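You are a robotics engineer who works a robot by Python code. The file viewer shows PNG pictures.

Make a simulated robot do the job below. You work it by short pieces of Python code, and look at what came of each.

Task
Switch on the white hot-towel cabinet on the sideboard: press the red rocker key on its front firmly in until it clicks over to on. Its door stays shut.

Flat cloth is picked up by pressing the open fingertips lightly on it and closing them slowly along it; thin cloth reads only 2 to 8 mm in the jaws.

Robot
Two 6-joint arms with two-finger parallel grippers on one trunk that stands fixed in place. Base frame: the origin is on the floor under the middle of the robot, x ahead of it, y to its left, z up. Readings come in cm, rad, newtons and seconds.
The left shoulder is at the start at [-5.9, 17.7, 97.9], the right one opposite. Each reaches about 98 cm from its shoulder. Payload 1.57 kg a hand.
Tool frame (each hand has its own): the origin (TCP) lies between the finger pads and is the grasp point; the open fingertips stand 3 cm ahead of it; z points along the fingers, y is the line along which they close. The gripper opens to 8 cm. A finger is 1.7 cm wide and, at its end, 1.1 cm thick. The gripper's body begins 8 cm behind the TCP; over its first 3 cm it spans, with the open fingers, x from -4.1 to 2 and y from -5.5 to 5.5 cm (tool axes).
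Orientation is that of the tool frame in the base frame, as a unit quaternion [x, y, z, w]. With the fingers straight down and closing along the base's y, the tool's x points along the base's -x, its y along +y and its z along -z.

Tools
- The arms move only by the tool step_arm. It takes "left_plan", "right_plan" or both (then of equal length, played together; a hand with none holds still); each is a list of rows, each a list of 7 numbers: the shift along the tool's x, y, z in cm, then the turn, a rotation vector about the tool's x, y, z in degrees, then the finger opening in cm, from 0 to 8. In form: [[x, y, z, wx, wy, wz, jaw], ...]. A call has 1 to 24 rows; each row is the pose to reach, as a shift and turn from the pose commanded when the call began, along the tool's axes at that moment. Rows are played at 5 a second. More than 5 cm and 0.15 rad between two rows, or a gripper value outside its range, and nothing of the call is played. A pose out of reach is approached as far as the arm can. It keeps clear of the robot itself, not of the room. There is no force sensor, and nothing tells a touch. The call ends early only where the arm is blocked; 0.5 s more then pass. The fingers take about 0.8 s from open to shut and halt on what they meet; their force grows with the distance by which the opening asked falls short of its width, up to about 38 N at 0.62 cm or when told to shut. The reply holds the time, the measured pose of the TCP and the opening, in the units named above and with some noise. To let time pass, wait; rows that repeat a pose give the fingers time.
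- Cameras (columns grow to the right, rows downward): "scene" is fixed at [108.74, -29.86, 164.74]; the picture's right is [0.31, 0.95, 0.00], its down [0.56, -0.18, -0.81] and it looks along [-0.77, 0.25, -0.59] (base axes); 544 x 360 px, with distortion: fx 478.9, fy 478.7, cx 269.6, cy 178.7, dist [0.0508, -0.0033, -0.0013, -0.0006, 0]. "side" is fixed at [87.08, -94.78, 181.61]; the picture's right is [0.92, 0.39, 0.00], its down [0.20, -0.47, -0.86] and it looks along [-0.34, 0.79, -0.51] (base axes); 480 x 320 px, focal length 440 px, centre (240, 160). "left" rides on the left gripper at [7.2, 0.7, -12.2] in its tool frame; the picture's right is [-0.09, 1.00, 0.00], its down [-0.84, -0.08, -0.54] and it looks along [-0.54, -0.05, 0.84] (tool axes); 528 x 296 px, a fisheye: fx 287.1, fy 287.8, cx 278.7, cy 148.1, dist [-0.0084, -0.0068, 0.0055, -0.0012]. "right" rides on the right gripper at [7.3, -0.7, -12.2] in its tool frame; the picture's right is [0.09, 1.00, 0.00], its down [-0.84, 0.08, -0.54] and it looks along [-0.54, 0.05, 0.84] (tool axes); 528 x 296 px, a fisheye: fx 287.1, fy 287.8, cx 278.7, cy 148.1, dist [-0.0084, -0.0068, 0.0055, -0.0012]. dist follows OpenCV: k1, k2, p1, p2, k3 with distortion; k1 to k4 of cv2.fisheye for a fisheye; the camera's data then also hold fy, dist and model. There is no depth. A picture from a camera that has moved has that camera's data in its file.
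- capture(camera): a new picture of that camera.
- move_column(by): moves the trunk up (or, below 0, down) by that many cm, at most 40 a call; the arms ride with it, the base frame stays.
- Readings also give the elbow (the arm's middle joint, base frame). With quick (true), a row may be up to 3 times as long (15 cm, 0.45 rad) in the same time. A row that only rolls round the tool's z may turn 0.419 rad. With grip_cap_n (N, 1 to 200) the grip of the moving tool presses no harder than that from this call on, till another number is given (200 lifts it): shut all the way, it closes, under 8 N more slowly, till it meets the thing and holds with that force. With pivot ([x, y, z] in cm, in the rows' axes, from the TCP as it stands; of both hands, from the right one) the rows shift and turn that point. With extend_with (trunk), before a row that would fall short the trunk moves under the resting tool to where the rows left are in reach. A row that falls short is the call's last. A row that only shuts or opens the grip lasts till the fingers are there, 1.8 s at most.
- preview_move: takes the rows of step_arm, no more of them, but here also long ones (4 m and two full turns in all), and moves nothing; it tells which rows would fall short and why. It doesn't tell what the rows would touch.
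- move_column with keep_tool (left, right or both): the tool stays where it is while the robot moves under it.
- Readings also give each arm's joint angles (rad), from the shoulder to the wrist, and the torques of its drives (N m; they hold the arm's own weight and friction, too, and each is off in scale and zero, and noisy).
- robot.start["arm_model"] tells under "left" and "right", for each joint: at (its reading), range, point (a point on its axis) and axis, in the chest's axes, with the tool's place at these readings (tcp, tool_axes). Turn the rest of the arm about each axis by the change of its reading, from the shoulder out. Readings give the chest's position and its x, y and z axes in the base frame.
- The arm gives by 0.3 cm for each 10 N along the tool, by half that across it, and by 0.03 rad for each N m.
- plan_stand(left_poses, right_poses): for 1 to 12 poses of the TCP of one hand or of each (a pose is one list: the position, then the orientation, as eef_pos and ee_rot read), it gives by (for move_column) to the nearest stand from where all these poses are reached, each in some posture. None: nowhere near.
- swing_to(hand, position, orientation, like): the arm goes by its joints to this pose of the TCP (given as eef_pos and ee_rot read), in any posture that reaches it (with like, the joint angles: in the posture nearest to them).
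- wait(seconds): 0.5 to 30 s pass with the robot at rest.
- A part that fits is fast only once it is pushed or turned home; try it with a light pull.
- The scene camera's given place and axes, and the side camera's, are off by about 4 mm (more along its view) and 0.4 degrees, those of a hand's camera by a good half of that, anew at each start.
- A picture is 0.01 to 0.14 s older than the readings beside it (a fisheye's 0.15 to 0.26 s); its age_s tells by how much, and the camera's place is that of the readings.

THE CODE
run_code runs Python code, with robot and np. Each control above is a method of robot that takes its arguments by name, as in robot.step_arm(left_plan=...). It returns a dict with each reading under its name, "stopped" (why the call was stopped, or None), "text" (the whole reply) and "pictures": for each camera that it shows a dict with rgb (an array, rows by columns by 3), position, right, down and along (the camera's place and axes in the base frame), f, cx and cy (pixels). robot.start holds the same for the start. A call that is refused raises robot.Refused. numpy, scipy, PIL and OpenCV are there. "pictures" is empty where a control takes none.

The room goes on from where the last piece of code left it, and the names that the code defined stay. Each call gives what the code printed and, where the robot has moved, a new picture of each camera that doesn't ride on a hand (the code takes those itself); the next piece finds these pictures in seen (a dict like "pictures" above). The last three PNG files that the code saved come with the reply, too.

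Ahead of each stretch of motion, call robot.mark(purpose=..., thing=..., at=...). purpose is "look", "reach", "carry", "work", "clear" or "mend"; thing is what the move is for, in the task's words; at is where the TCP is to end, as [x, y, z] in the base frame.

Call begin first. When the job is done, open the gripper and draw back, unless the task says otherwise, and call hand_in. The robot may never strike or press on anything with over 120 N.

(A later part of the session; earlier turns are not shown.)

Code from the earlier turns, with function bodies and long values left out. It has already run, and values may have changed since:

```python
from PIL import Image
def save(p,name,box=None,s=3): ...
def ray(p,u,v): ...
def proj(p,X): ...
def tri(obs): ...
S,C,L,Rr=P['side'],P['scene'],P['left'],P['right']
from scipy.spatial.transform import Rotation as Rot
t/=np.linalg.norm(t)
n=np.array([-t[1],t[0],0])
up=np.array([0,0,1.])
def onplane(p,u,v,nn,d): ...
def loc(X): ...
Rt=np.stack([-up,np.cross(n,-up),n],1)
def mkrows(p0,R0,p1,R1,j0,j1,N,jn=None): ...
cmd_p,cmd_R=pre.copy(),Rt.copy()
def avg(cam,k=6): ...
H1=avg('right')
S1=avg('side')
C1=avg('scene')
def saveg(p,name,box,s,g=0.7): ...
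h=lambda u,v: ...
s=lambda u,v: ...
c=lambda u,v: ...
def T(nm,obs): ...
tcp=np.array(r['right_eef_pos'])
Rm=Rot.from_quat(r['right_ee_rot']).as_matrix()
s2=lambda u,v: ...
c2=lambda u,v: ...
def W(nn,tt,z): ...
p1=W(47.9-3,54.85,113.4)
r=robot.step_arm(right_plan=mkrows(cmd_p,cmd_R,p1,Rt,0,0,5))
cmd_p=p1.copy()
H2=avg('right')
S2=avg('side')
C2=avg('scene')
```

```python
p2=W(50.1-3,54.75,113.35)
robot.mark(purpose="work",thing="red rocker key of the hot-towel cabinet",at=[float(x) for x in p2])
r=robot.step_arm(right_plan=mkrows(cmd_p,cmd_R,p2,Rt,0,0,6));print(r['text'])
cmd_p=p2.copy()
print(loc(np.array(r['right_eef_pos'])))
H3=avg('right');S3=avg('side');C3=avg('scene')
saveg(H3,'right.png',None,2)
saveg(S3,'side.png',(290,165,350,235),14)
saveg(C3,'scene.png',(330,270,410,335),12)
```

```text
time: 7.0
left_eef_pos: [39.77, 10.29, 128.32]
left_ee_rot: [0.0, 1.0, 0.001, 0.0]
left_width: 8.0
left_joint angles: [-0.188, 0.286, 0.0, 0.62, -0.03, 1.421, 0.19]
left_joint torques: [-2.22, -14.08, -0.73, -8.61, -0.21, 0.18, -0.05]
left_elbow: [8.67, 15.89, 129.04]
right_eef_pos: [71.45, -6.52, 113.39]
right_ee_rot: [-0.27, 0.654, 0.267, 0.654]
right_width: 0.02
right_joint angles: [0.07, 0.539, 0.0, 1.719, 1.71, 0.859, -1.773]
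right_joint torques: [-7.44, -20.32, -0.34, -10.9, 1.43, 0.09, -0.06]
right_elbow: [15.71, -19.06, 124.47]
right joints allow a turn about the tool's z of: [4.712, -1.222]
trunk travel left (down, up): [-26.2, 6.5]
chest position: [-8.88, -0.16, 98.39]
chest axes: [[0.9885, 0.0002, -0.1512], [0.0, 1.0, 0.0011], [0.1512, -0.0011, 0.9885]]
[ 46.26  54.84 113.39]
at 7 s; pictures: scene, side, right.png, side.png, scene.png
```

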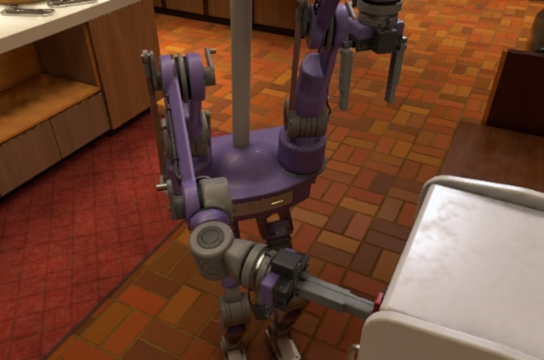

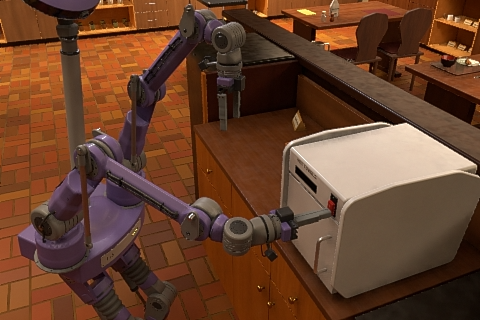

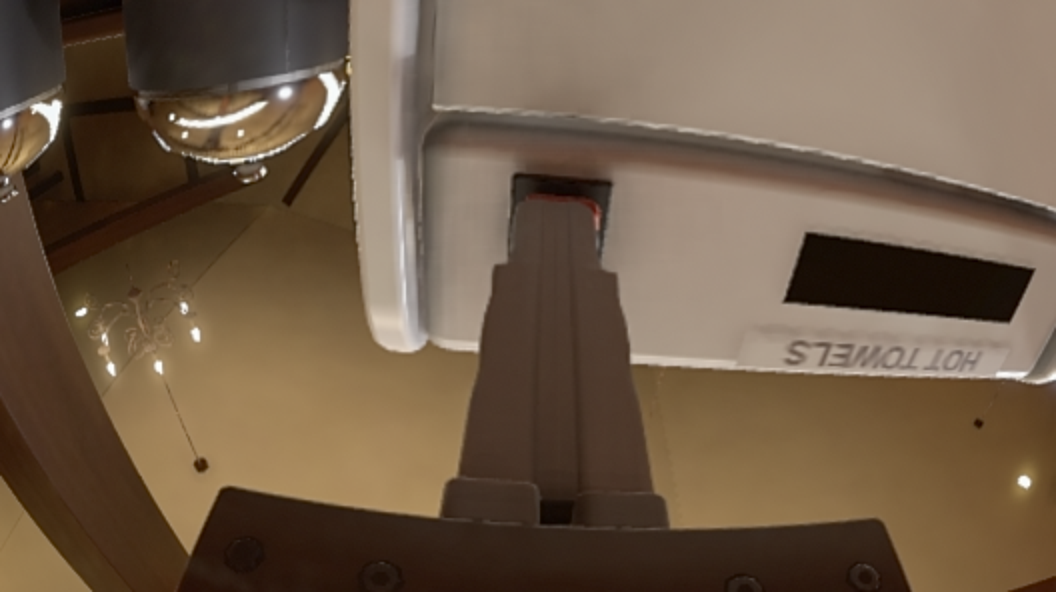

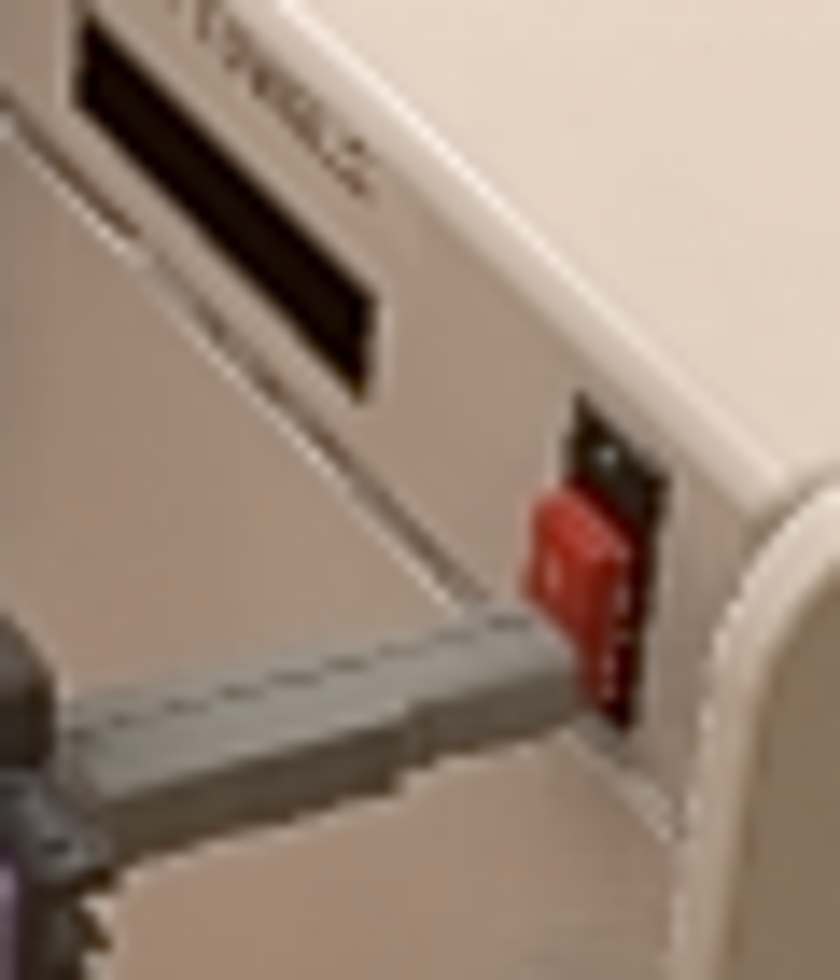

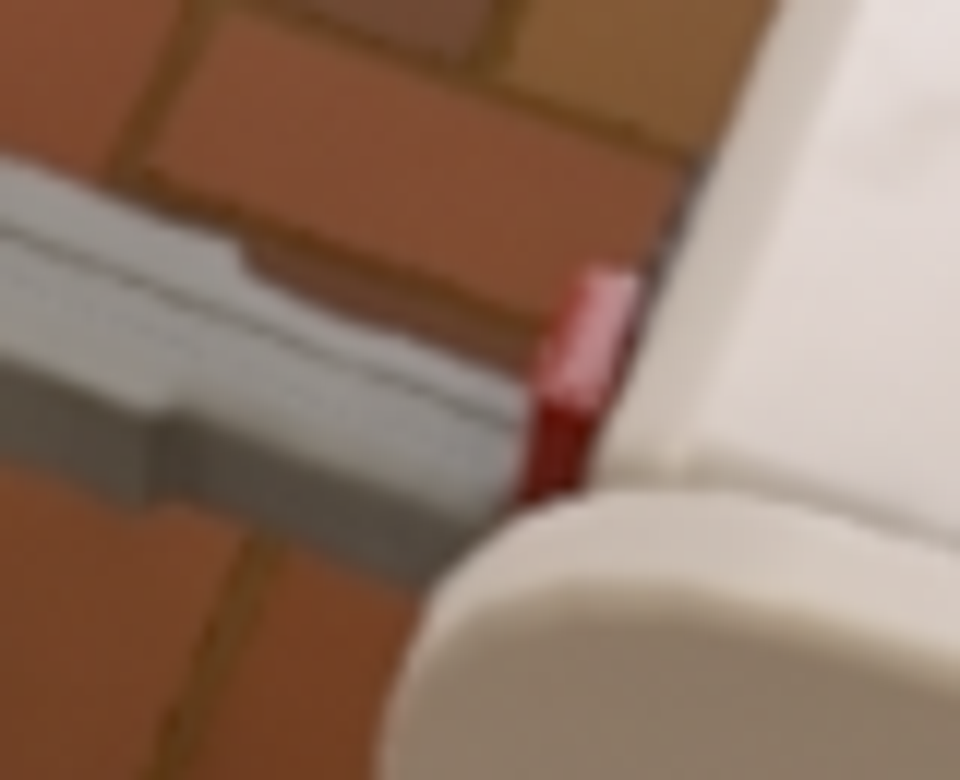

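```python
H3=avg('right',10);S3=avg('side',12);C3=avg('scene',12)
def crop(p,box,s,g=0.7):
    a=(255*(np.asarray(p['rgb'],float)/255)**g).astype(np.uint8)
    im=Image.fromarray(a).crop(box);return im.resize((im.width*s,im.height*s),Image.LANCZOS)
def pair(ps,box,s,name):
    ims=[crop(p,box,s) for p in ps];o=Image.new('RGB',(sum(i.width for i in ims),ims[0].height))
    for k,i in enumerate(ims):o.paste(i,(k*i.width,0))
    o.save(name)
pair([S2,S3],(320,188,344,222),25,'side.png')
pair([C2,C3],(366,282,392,318),22,'scene.png')
pair([H2,H3],(250,70,312,135),10,'right.png')
print(r['right_joint torques'])
```

```text
[-7.44, -20.32, -0.34, -10.9, 1.43, 0.09, -0.06]
at 7 s; pictures: side.png, scene.png, right.png
```

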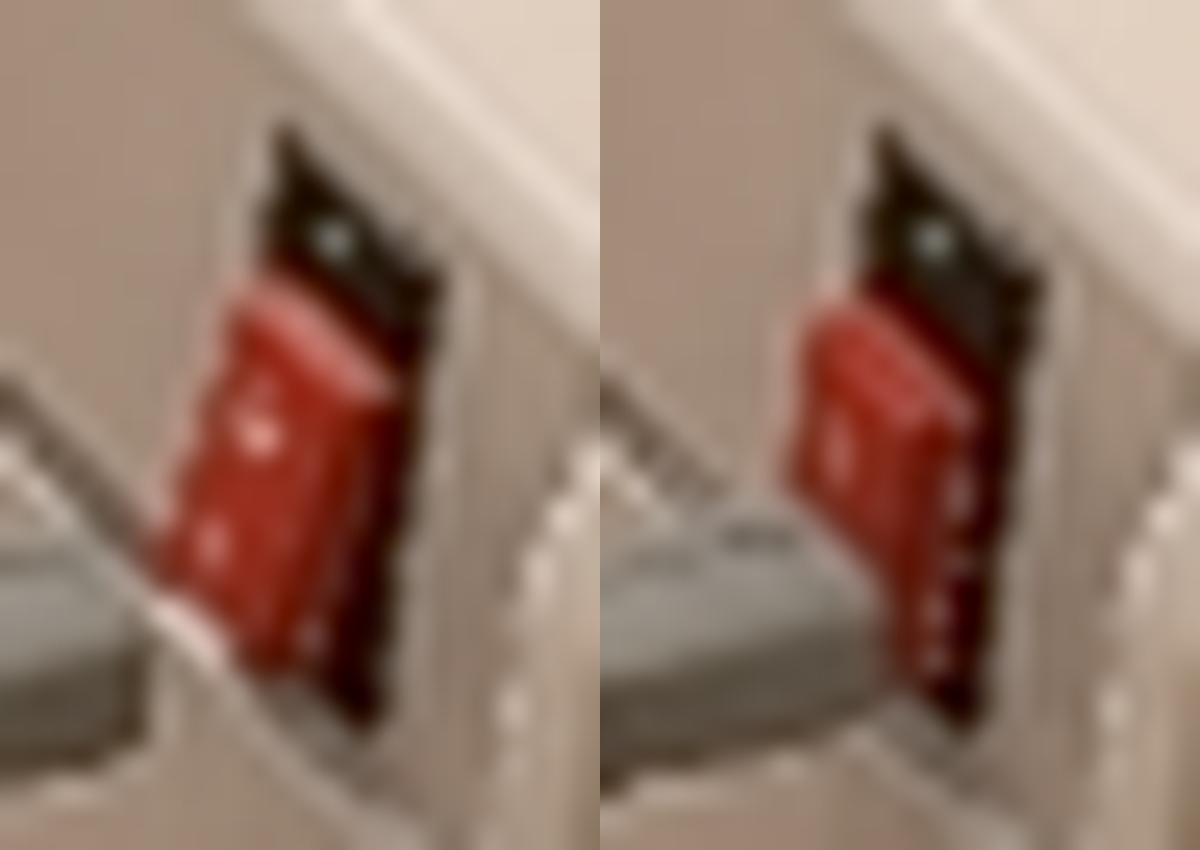

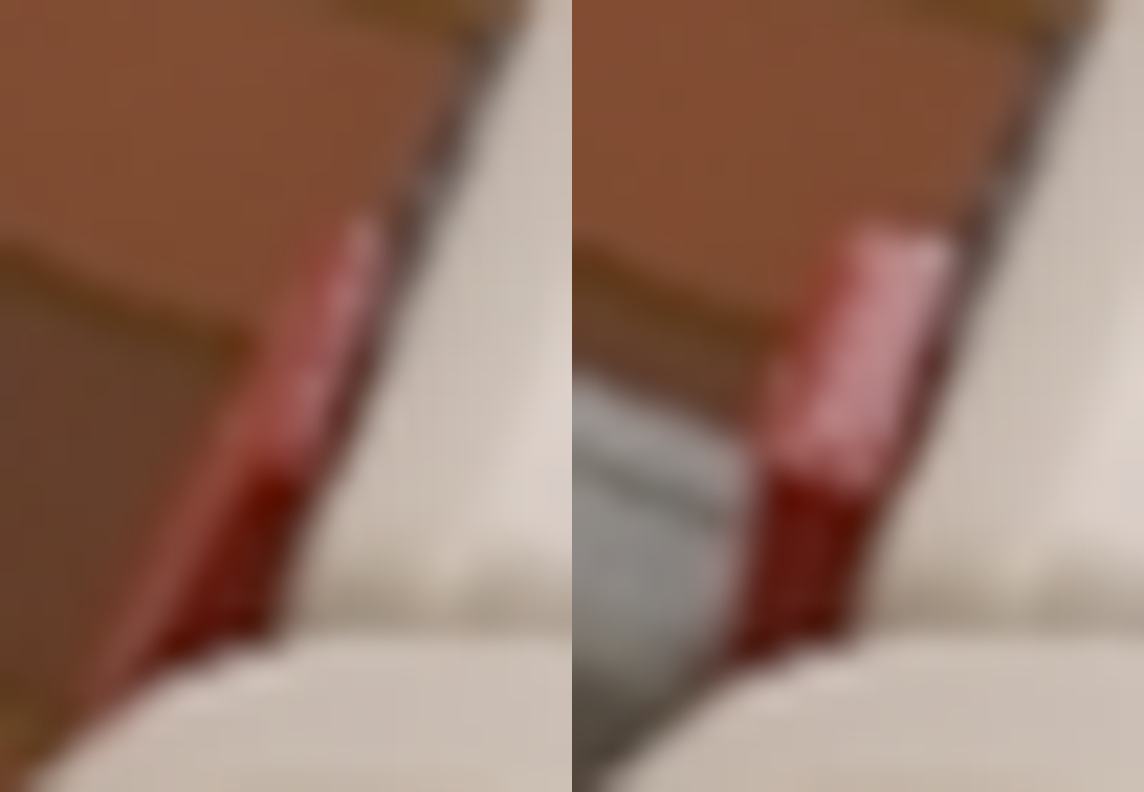

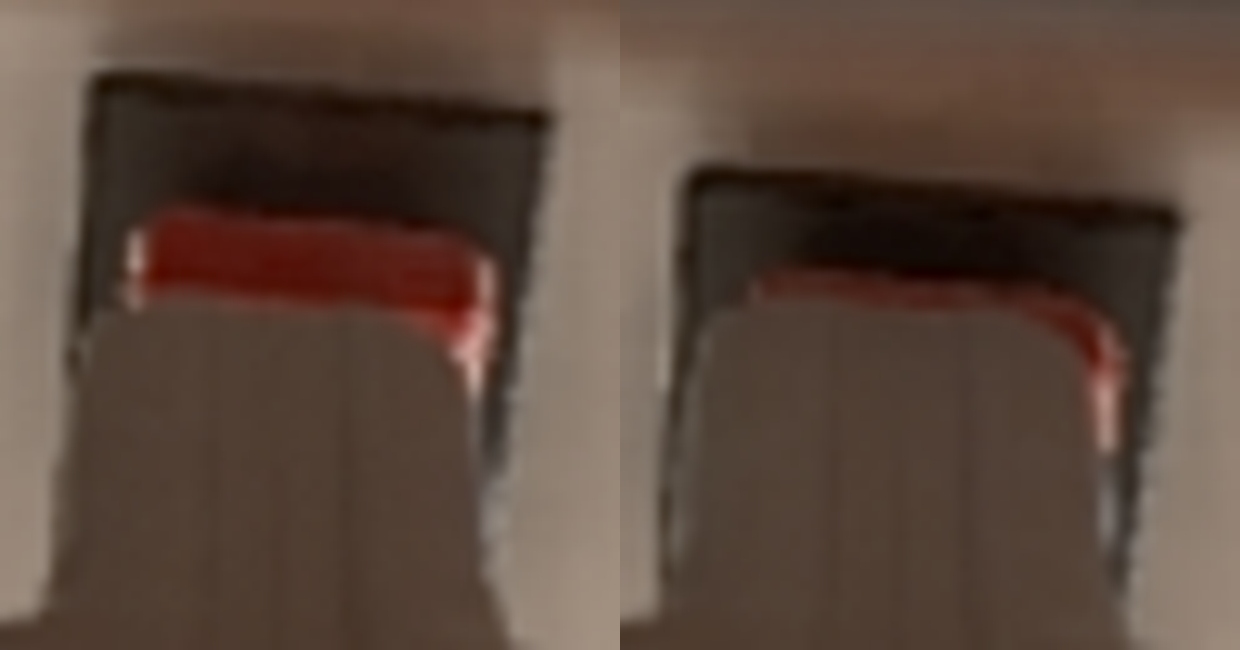

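```python
p3=W(50.4-3,54.7,112.75)
robot.mark(purpose="work",thing="red rocker key of the hot-towel cabinet",at=[float(x) for x in p3])
r=robot.step_arm(right_plan=mkrows(cmd_p,cmd_R,p3,Rt,0,0,3));print(r['text'])
cmd_p=p3.copy()
print(loc(np.array(r['right_eef_pos'])))
H4=avg('right');S4=avg('side',10);C4=avg('scene',10)
saveg(H4,'right.png',None,2)
pair([S2,S3,S4],(320,188,344,222),18,'side.png')
pair([C2,C3,C4],(366,282,392,318),16,'scene.png')
```

```text
time: 7.9
left_eef_pos: [39.75, 10.36, 128.3]
left_ee_rot: [0.0, 1.0, 0.001, 0.001]
left_width: 8.0
left_joint angles: [-0.188, 0.284, 0.0, 0.621, -0.03, 1.421, 0.19]
left_joint torques: [-1.32, -14.75, -0.94, -8.05, -0.28, 0.14, 0.0]
left_elbow: [8.67, 15.89, 129.04]
right_eef_pos: [71.52, -6.37, 113.17]
right_ee_rot: [-0.268, 0.651, 0.268, 0.657]
right_width: 0.02
right_joint angles: [0.068, 0.548, 0.0, 1.731, 1.723, 0.857, -1.78]
right_joint torques: [-8.71, -18.82, -0.13, -9.1, 0.34, -0.13, -0.09]
right_elbow: [16.19, -18.84, 123.75]
right joints allow a turn about the tool's z of: [4.712, -1.222]
trunk travel left (down, up): [-26.2, 6.5]
chest position: [-9.13, -0.11, 98.26]
chest axes: [[0.9887, 0.0002, -0.1502], [0.0, 1.0, 0.0015], [0.1502, -0.0015, 0.9887]]
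[ 46.42  54.78 113.17]
at 8 s; pictures: scene, side, right.png, side.png, scene.png
```

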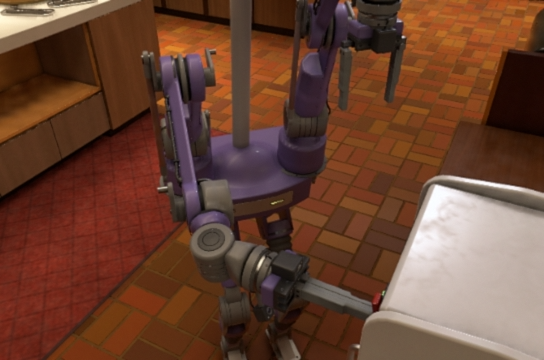

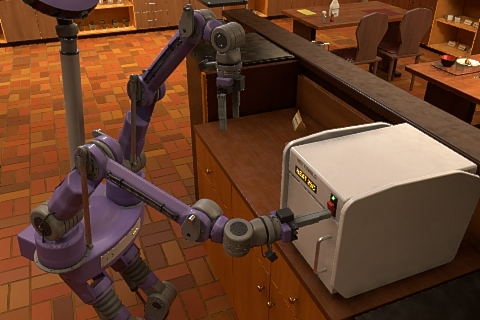

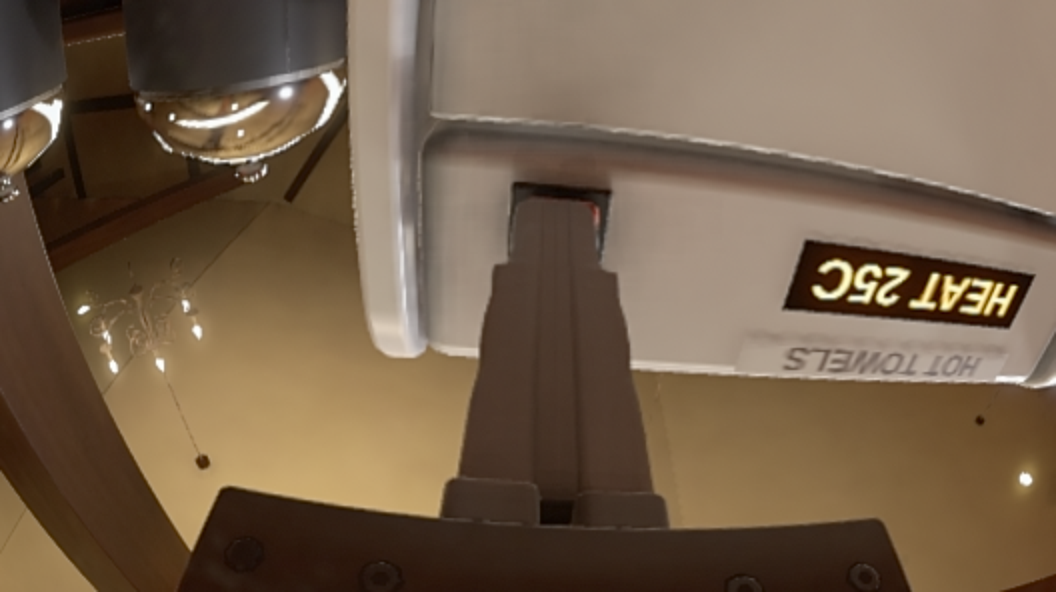

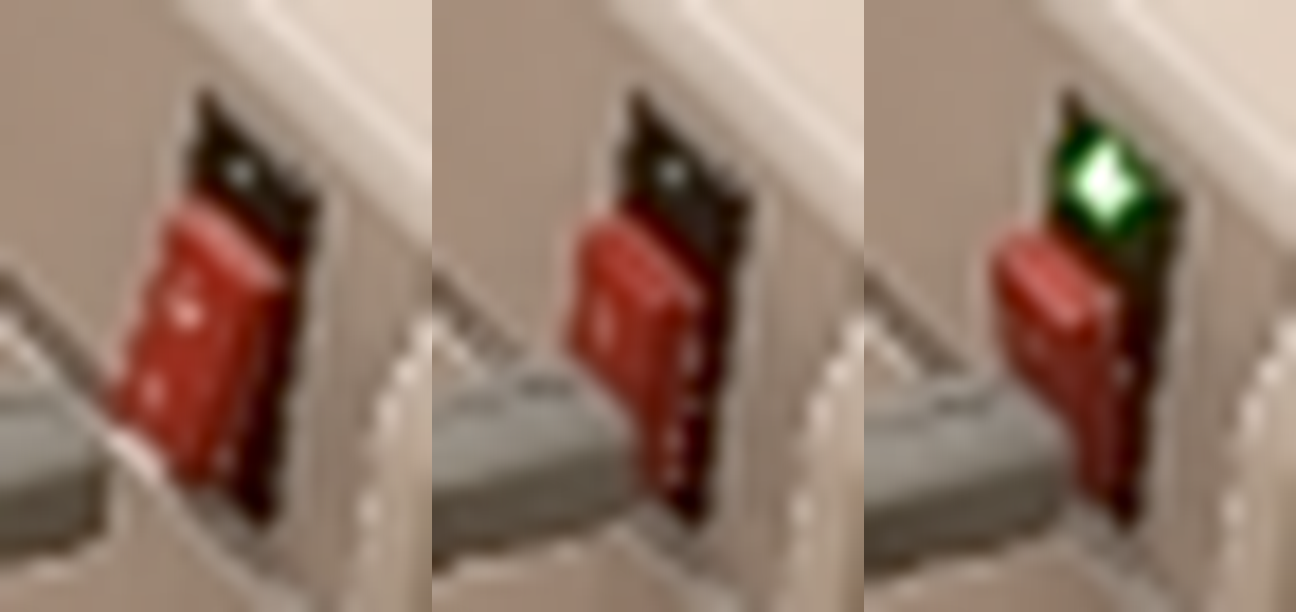

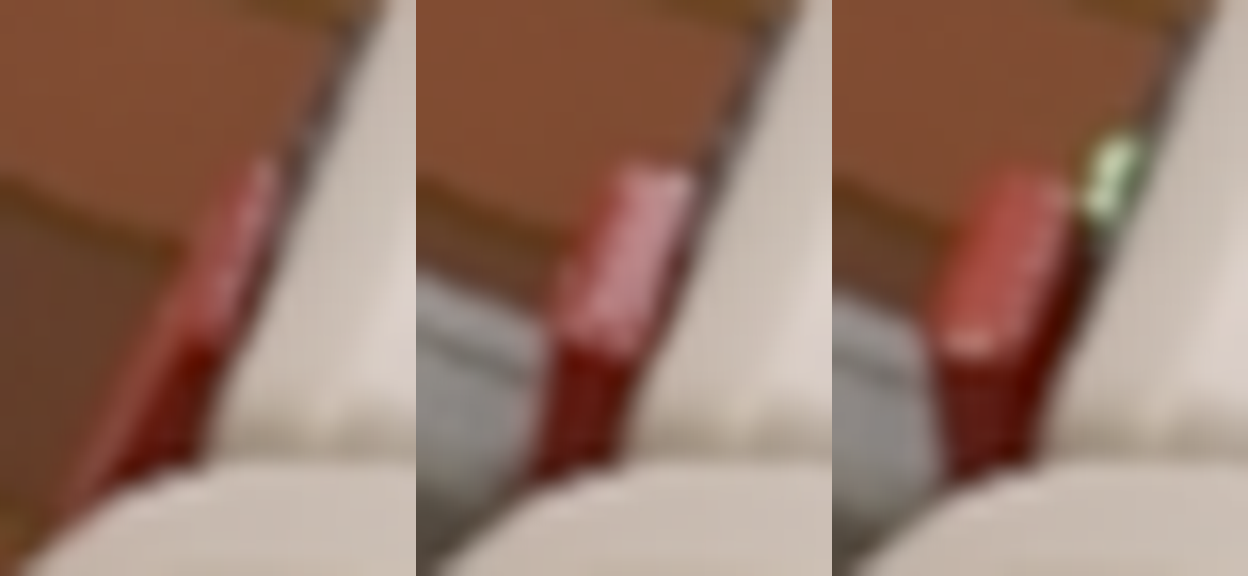

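```python
p4=cmd_p-n*15
rows=mkrows(cmd_p,cmd_R,p4,Rt,0,0,9)
for row,j in zip(rows,[0,0,0,1.6,3.2,4.8,6.4,8,8]): row[6]=j
robot.mark(purpose="clear",thing="red rocker key of the hot-towel cabinet",at=[float(x) for x in p4])
r=robot.step_arm(right_plan=rows);print(r['text'])
cmd_p=p4.copy()
H5=avg('right');S5=avg('side',8)
saveg(H5,'right.png',None,2)
pair([S1,S5],(270,115,480,310),3,'side.png')
pair([S1,S4,S5],(320,188,344,222),18,'key.png')
```

```text
time: 10.0
left_eef_pos: [39.94, 10.5, 128.23]
left_ee_rot: [0.0, 1.0, 0.0, 0.0]
left_width: 8.0
left_joint angles: [-0.188, 0.286, 0.0, 0.621, -0.03, 1.421, 0.19]
left_joint torques: [-1.83, -14.51, -0.47, -8.55, -0.31, 0.12, -0.01]
left_elbow: [8.67, 15.89, 129.04]
right_eef_pos: [61.51, -16.09, 112.86]
right_ee_rot: [-0.268, 0.653, 0.268, 0.655]
right_width: 7.97
right_joint angles: [0.278, 0.321, 0.0, 1.892, 1.698, 1.066, -1.742]
right_joint torques: [0.83, -17.91, -0.19, -7.96, 0.67, 0.29, -0.04]
right_elbow: [9.33, -20.46, 128.31]
right joints allow a turn about the tool's z of: [4.712, -1.222]
trunk travel left (down, up): [-26.2, 6.5]
chest position: [-8.82, 0.04, 98.2]
chest axes: [[0.9884, 0.0, -0.1519], [0.0, 1.0, 0.0001], [0.1519, -0.0001, 0.9884]]
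at 10 s; pictures: scene, side, right.png, side.png, key.png
```

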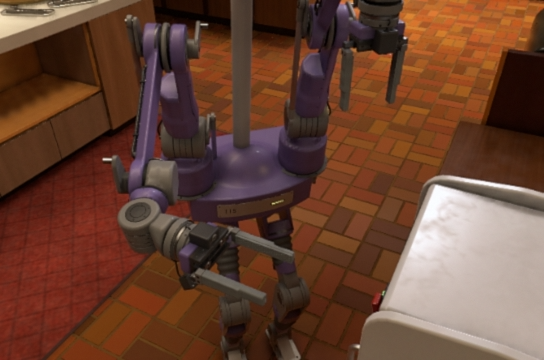

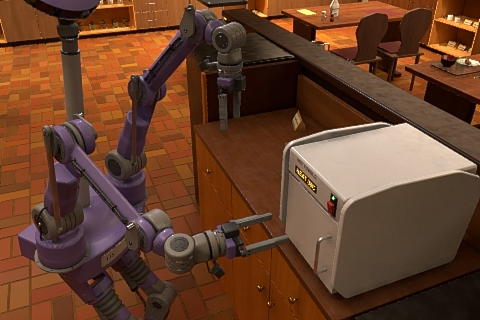

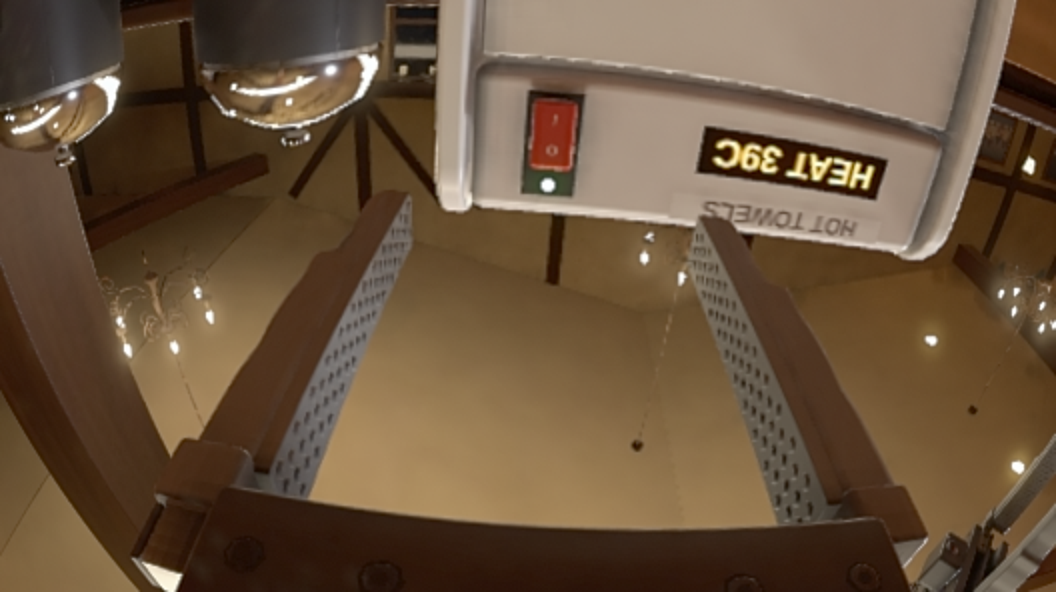

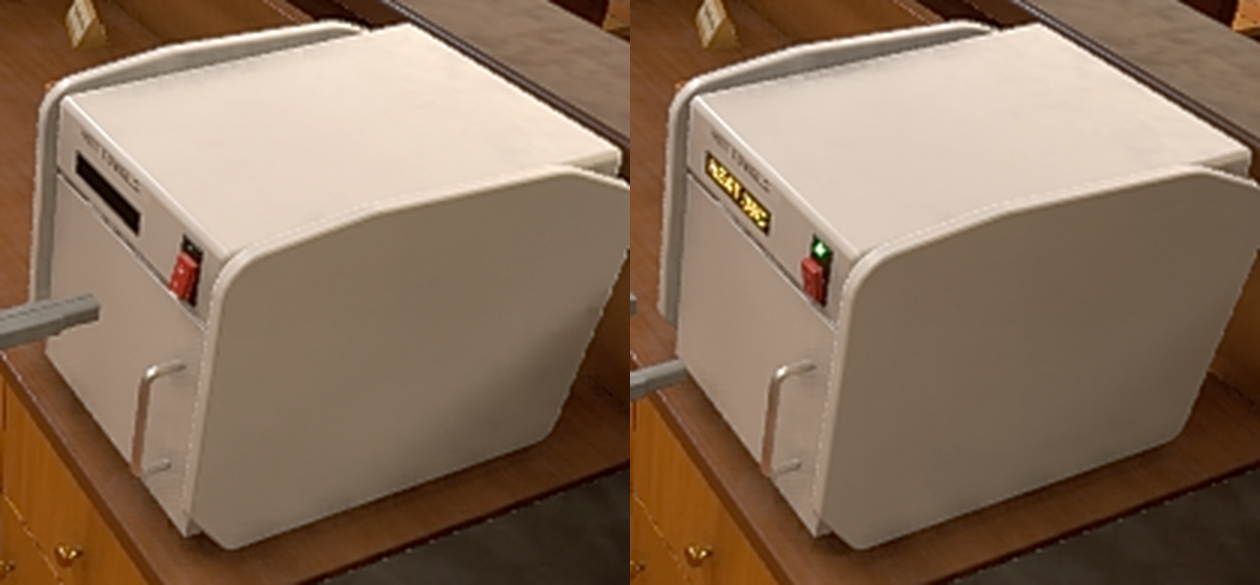

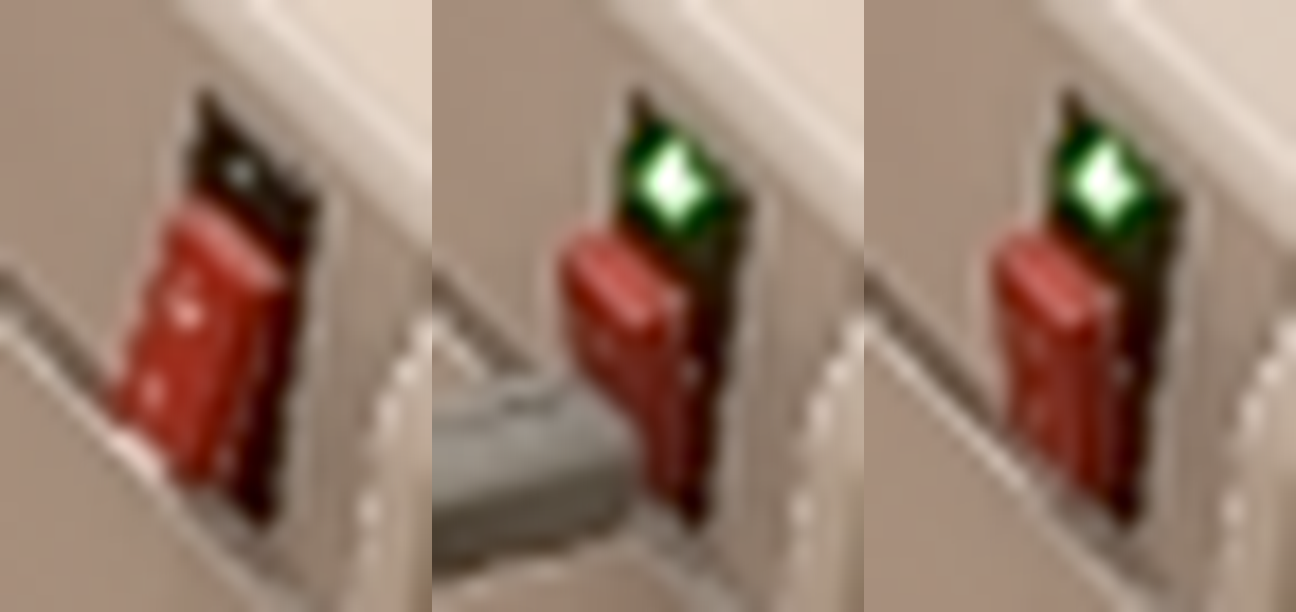

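Request:
hand_in()

```text
Handed in.
```

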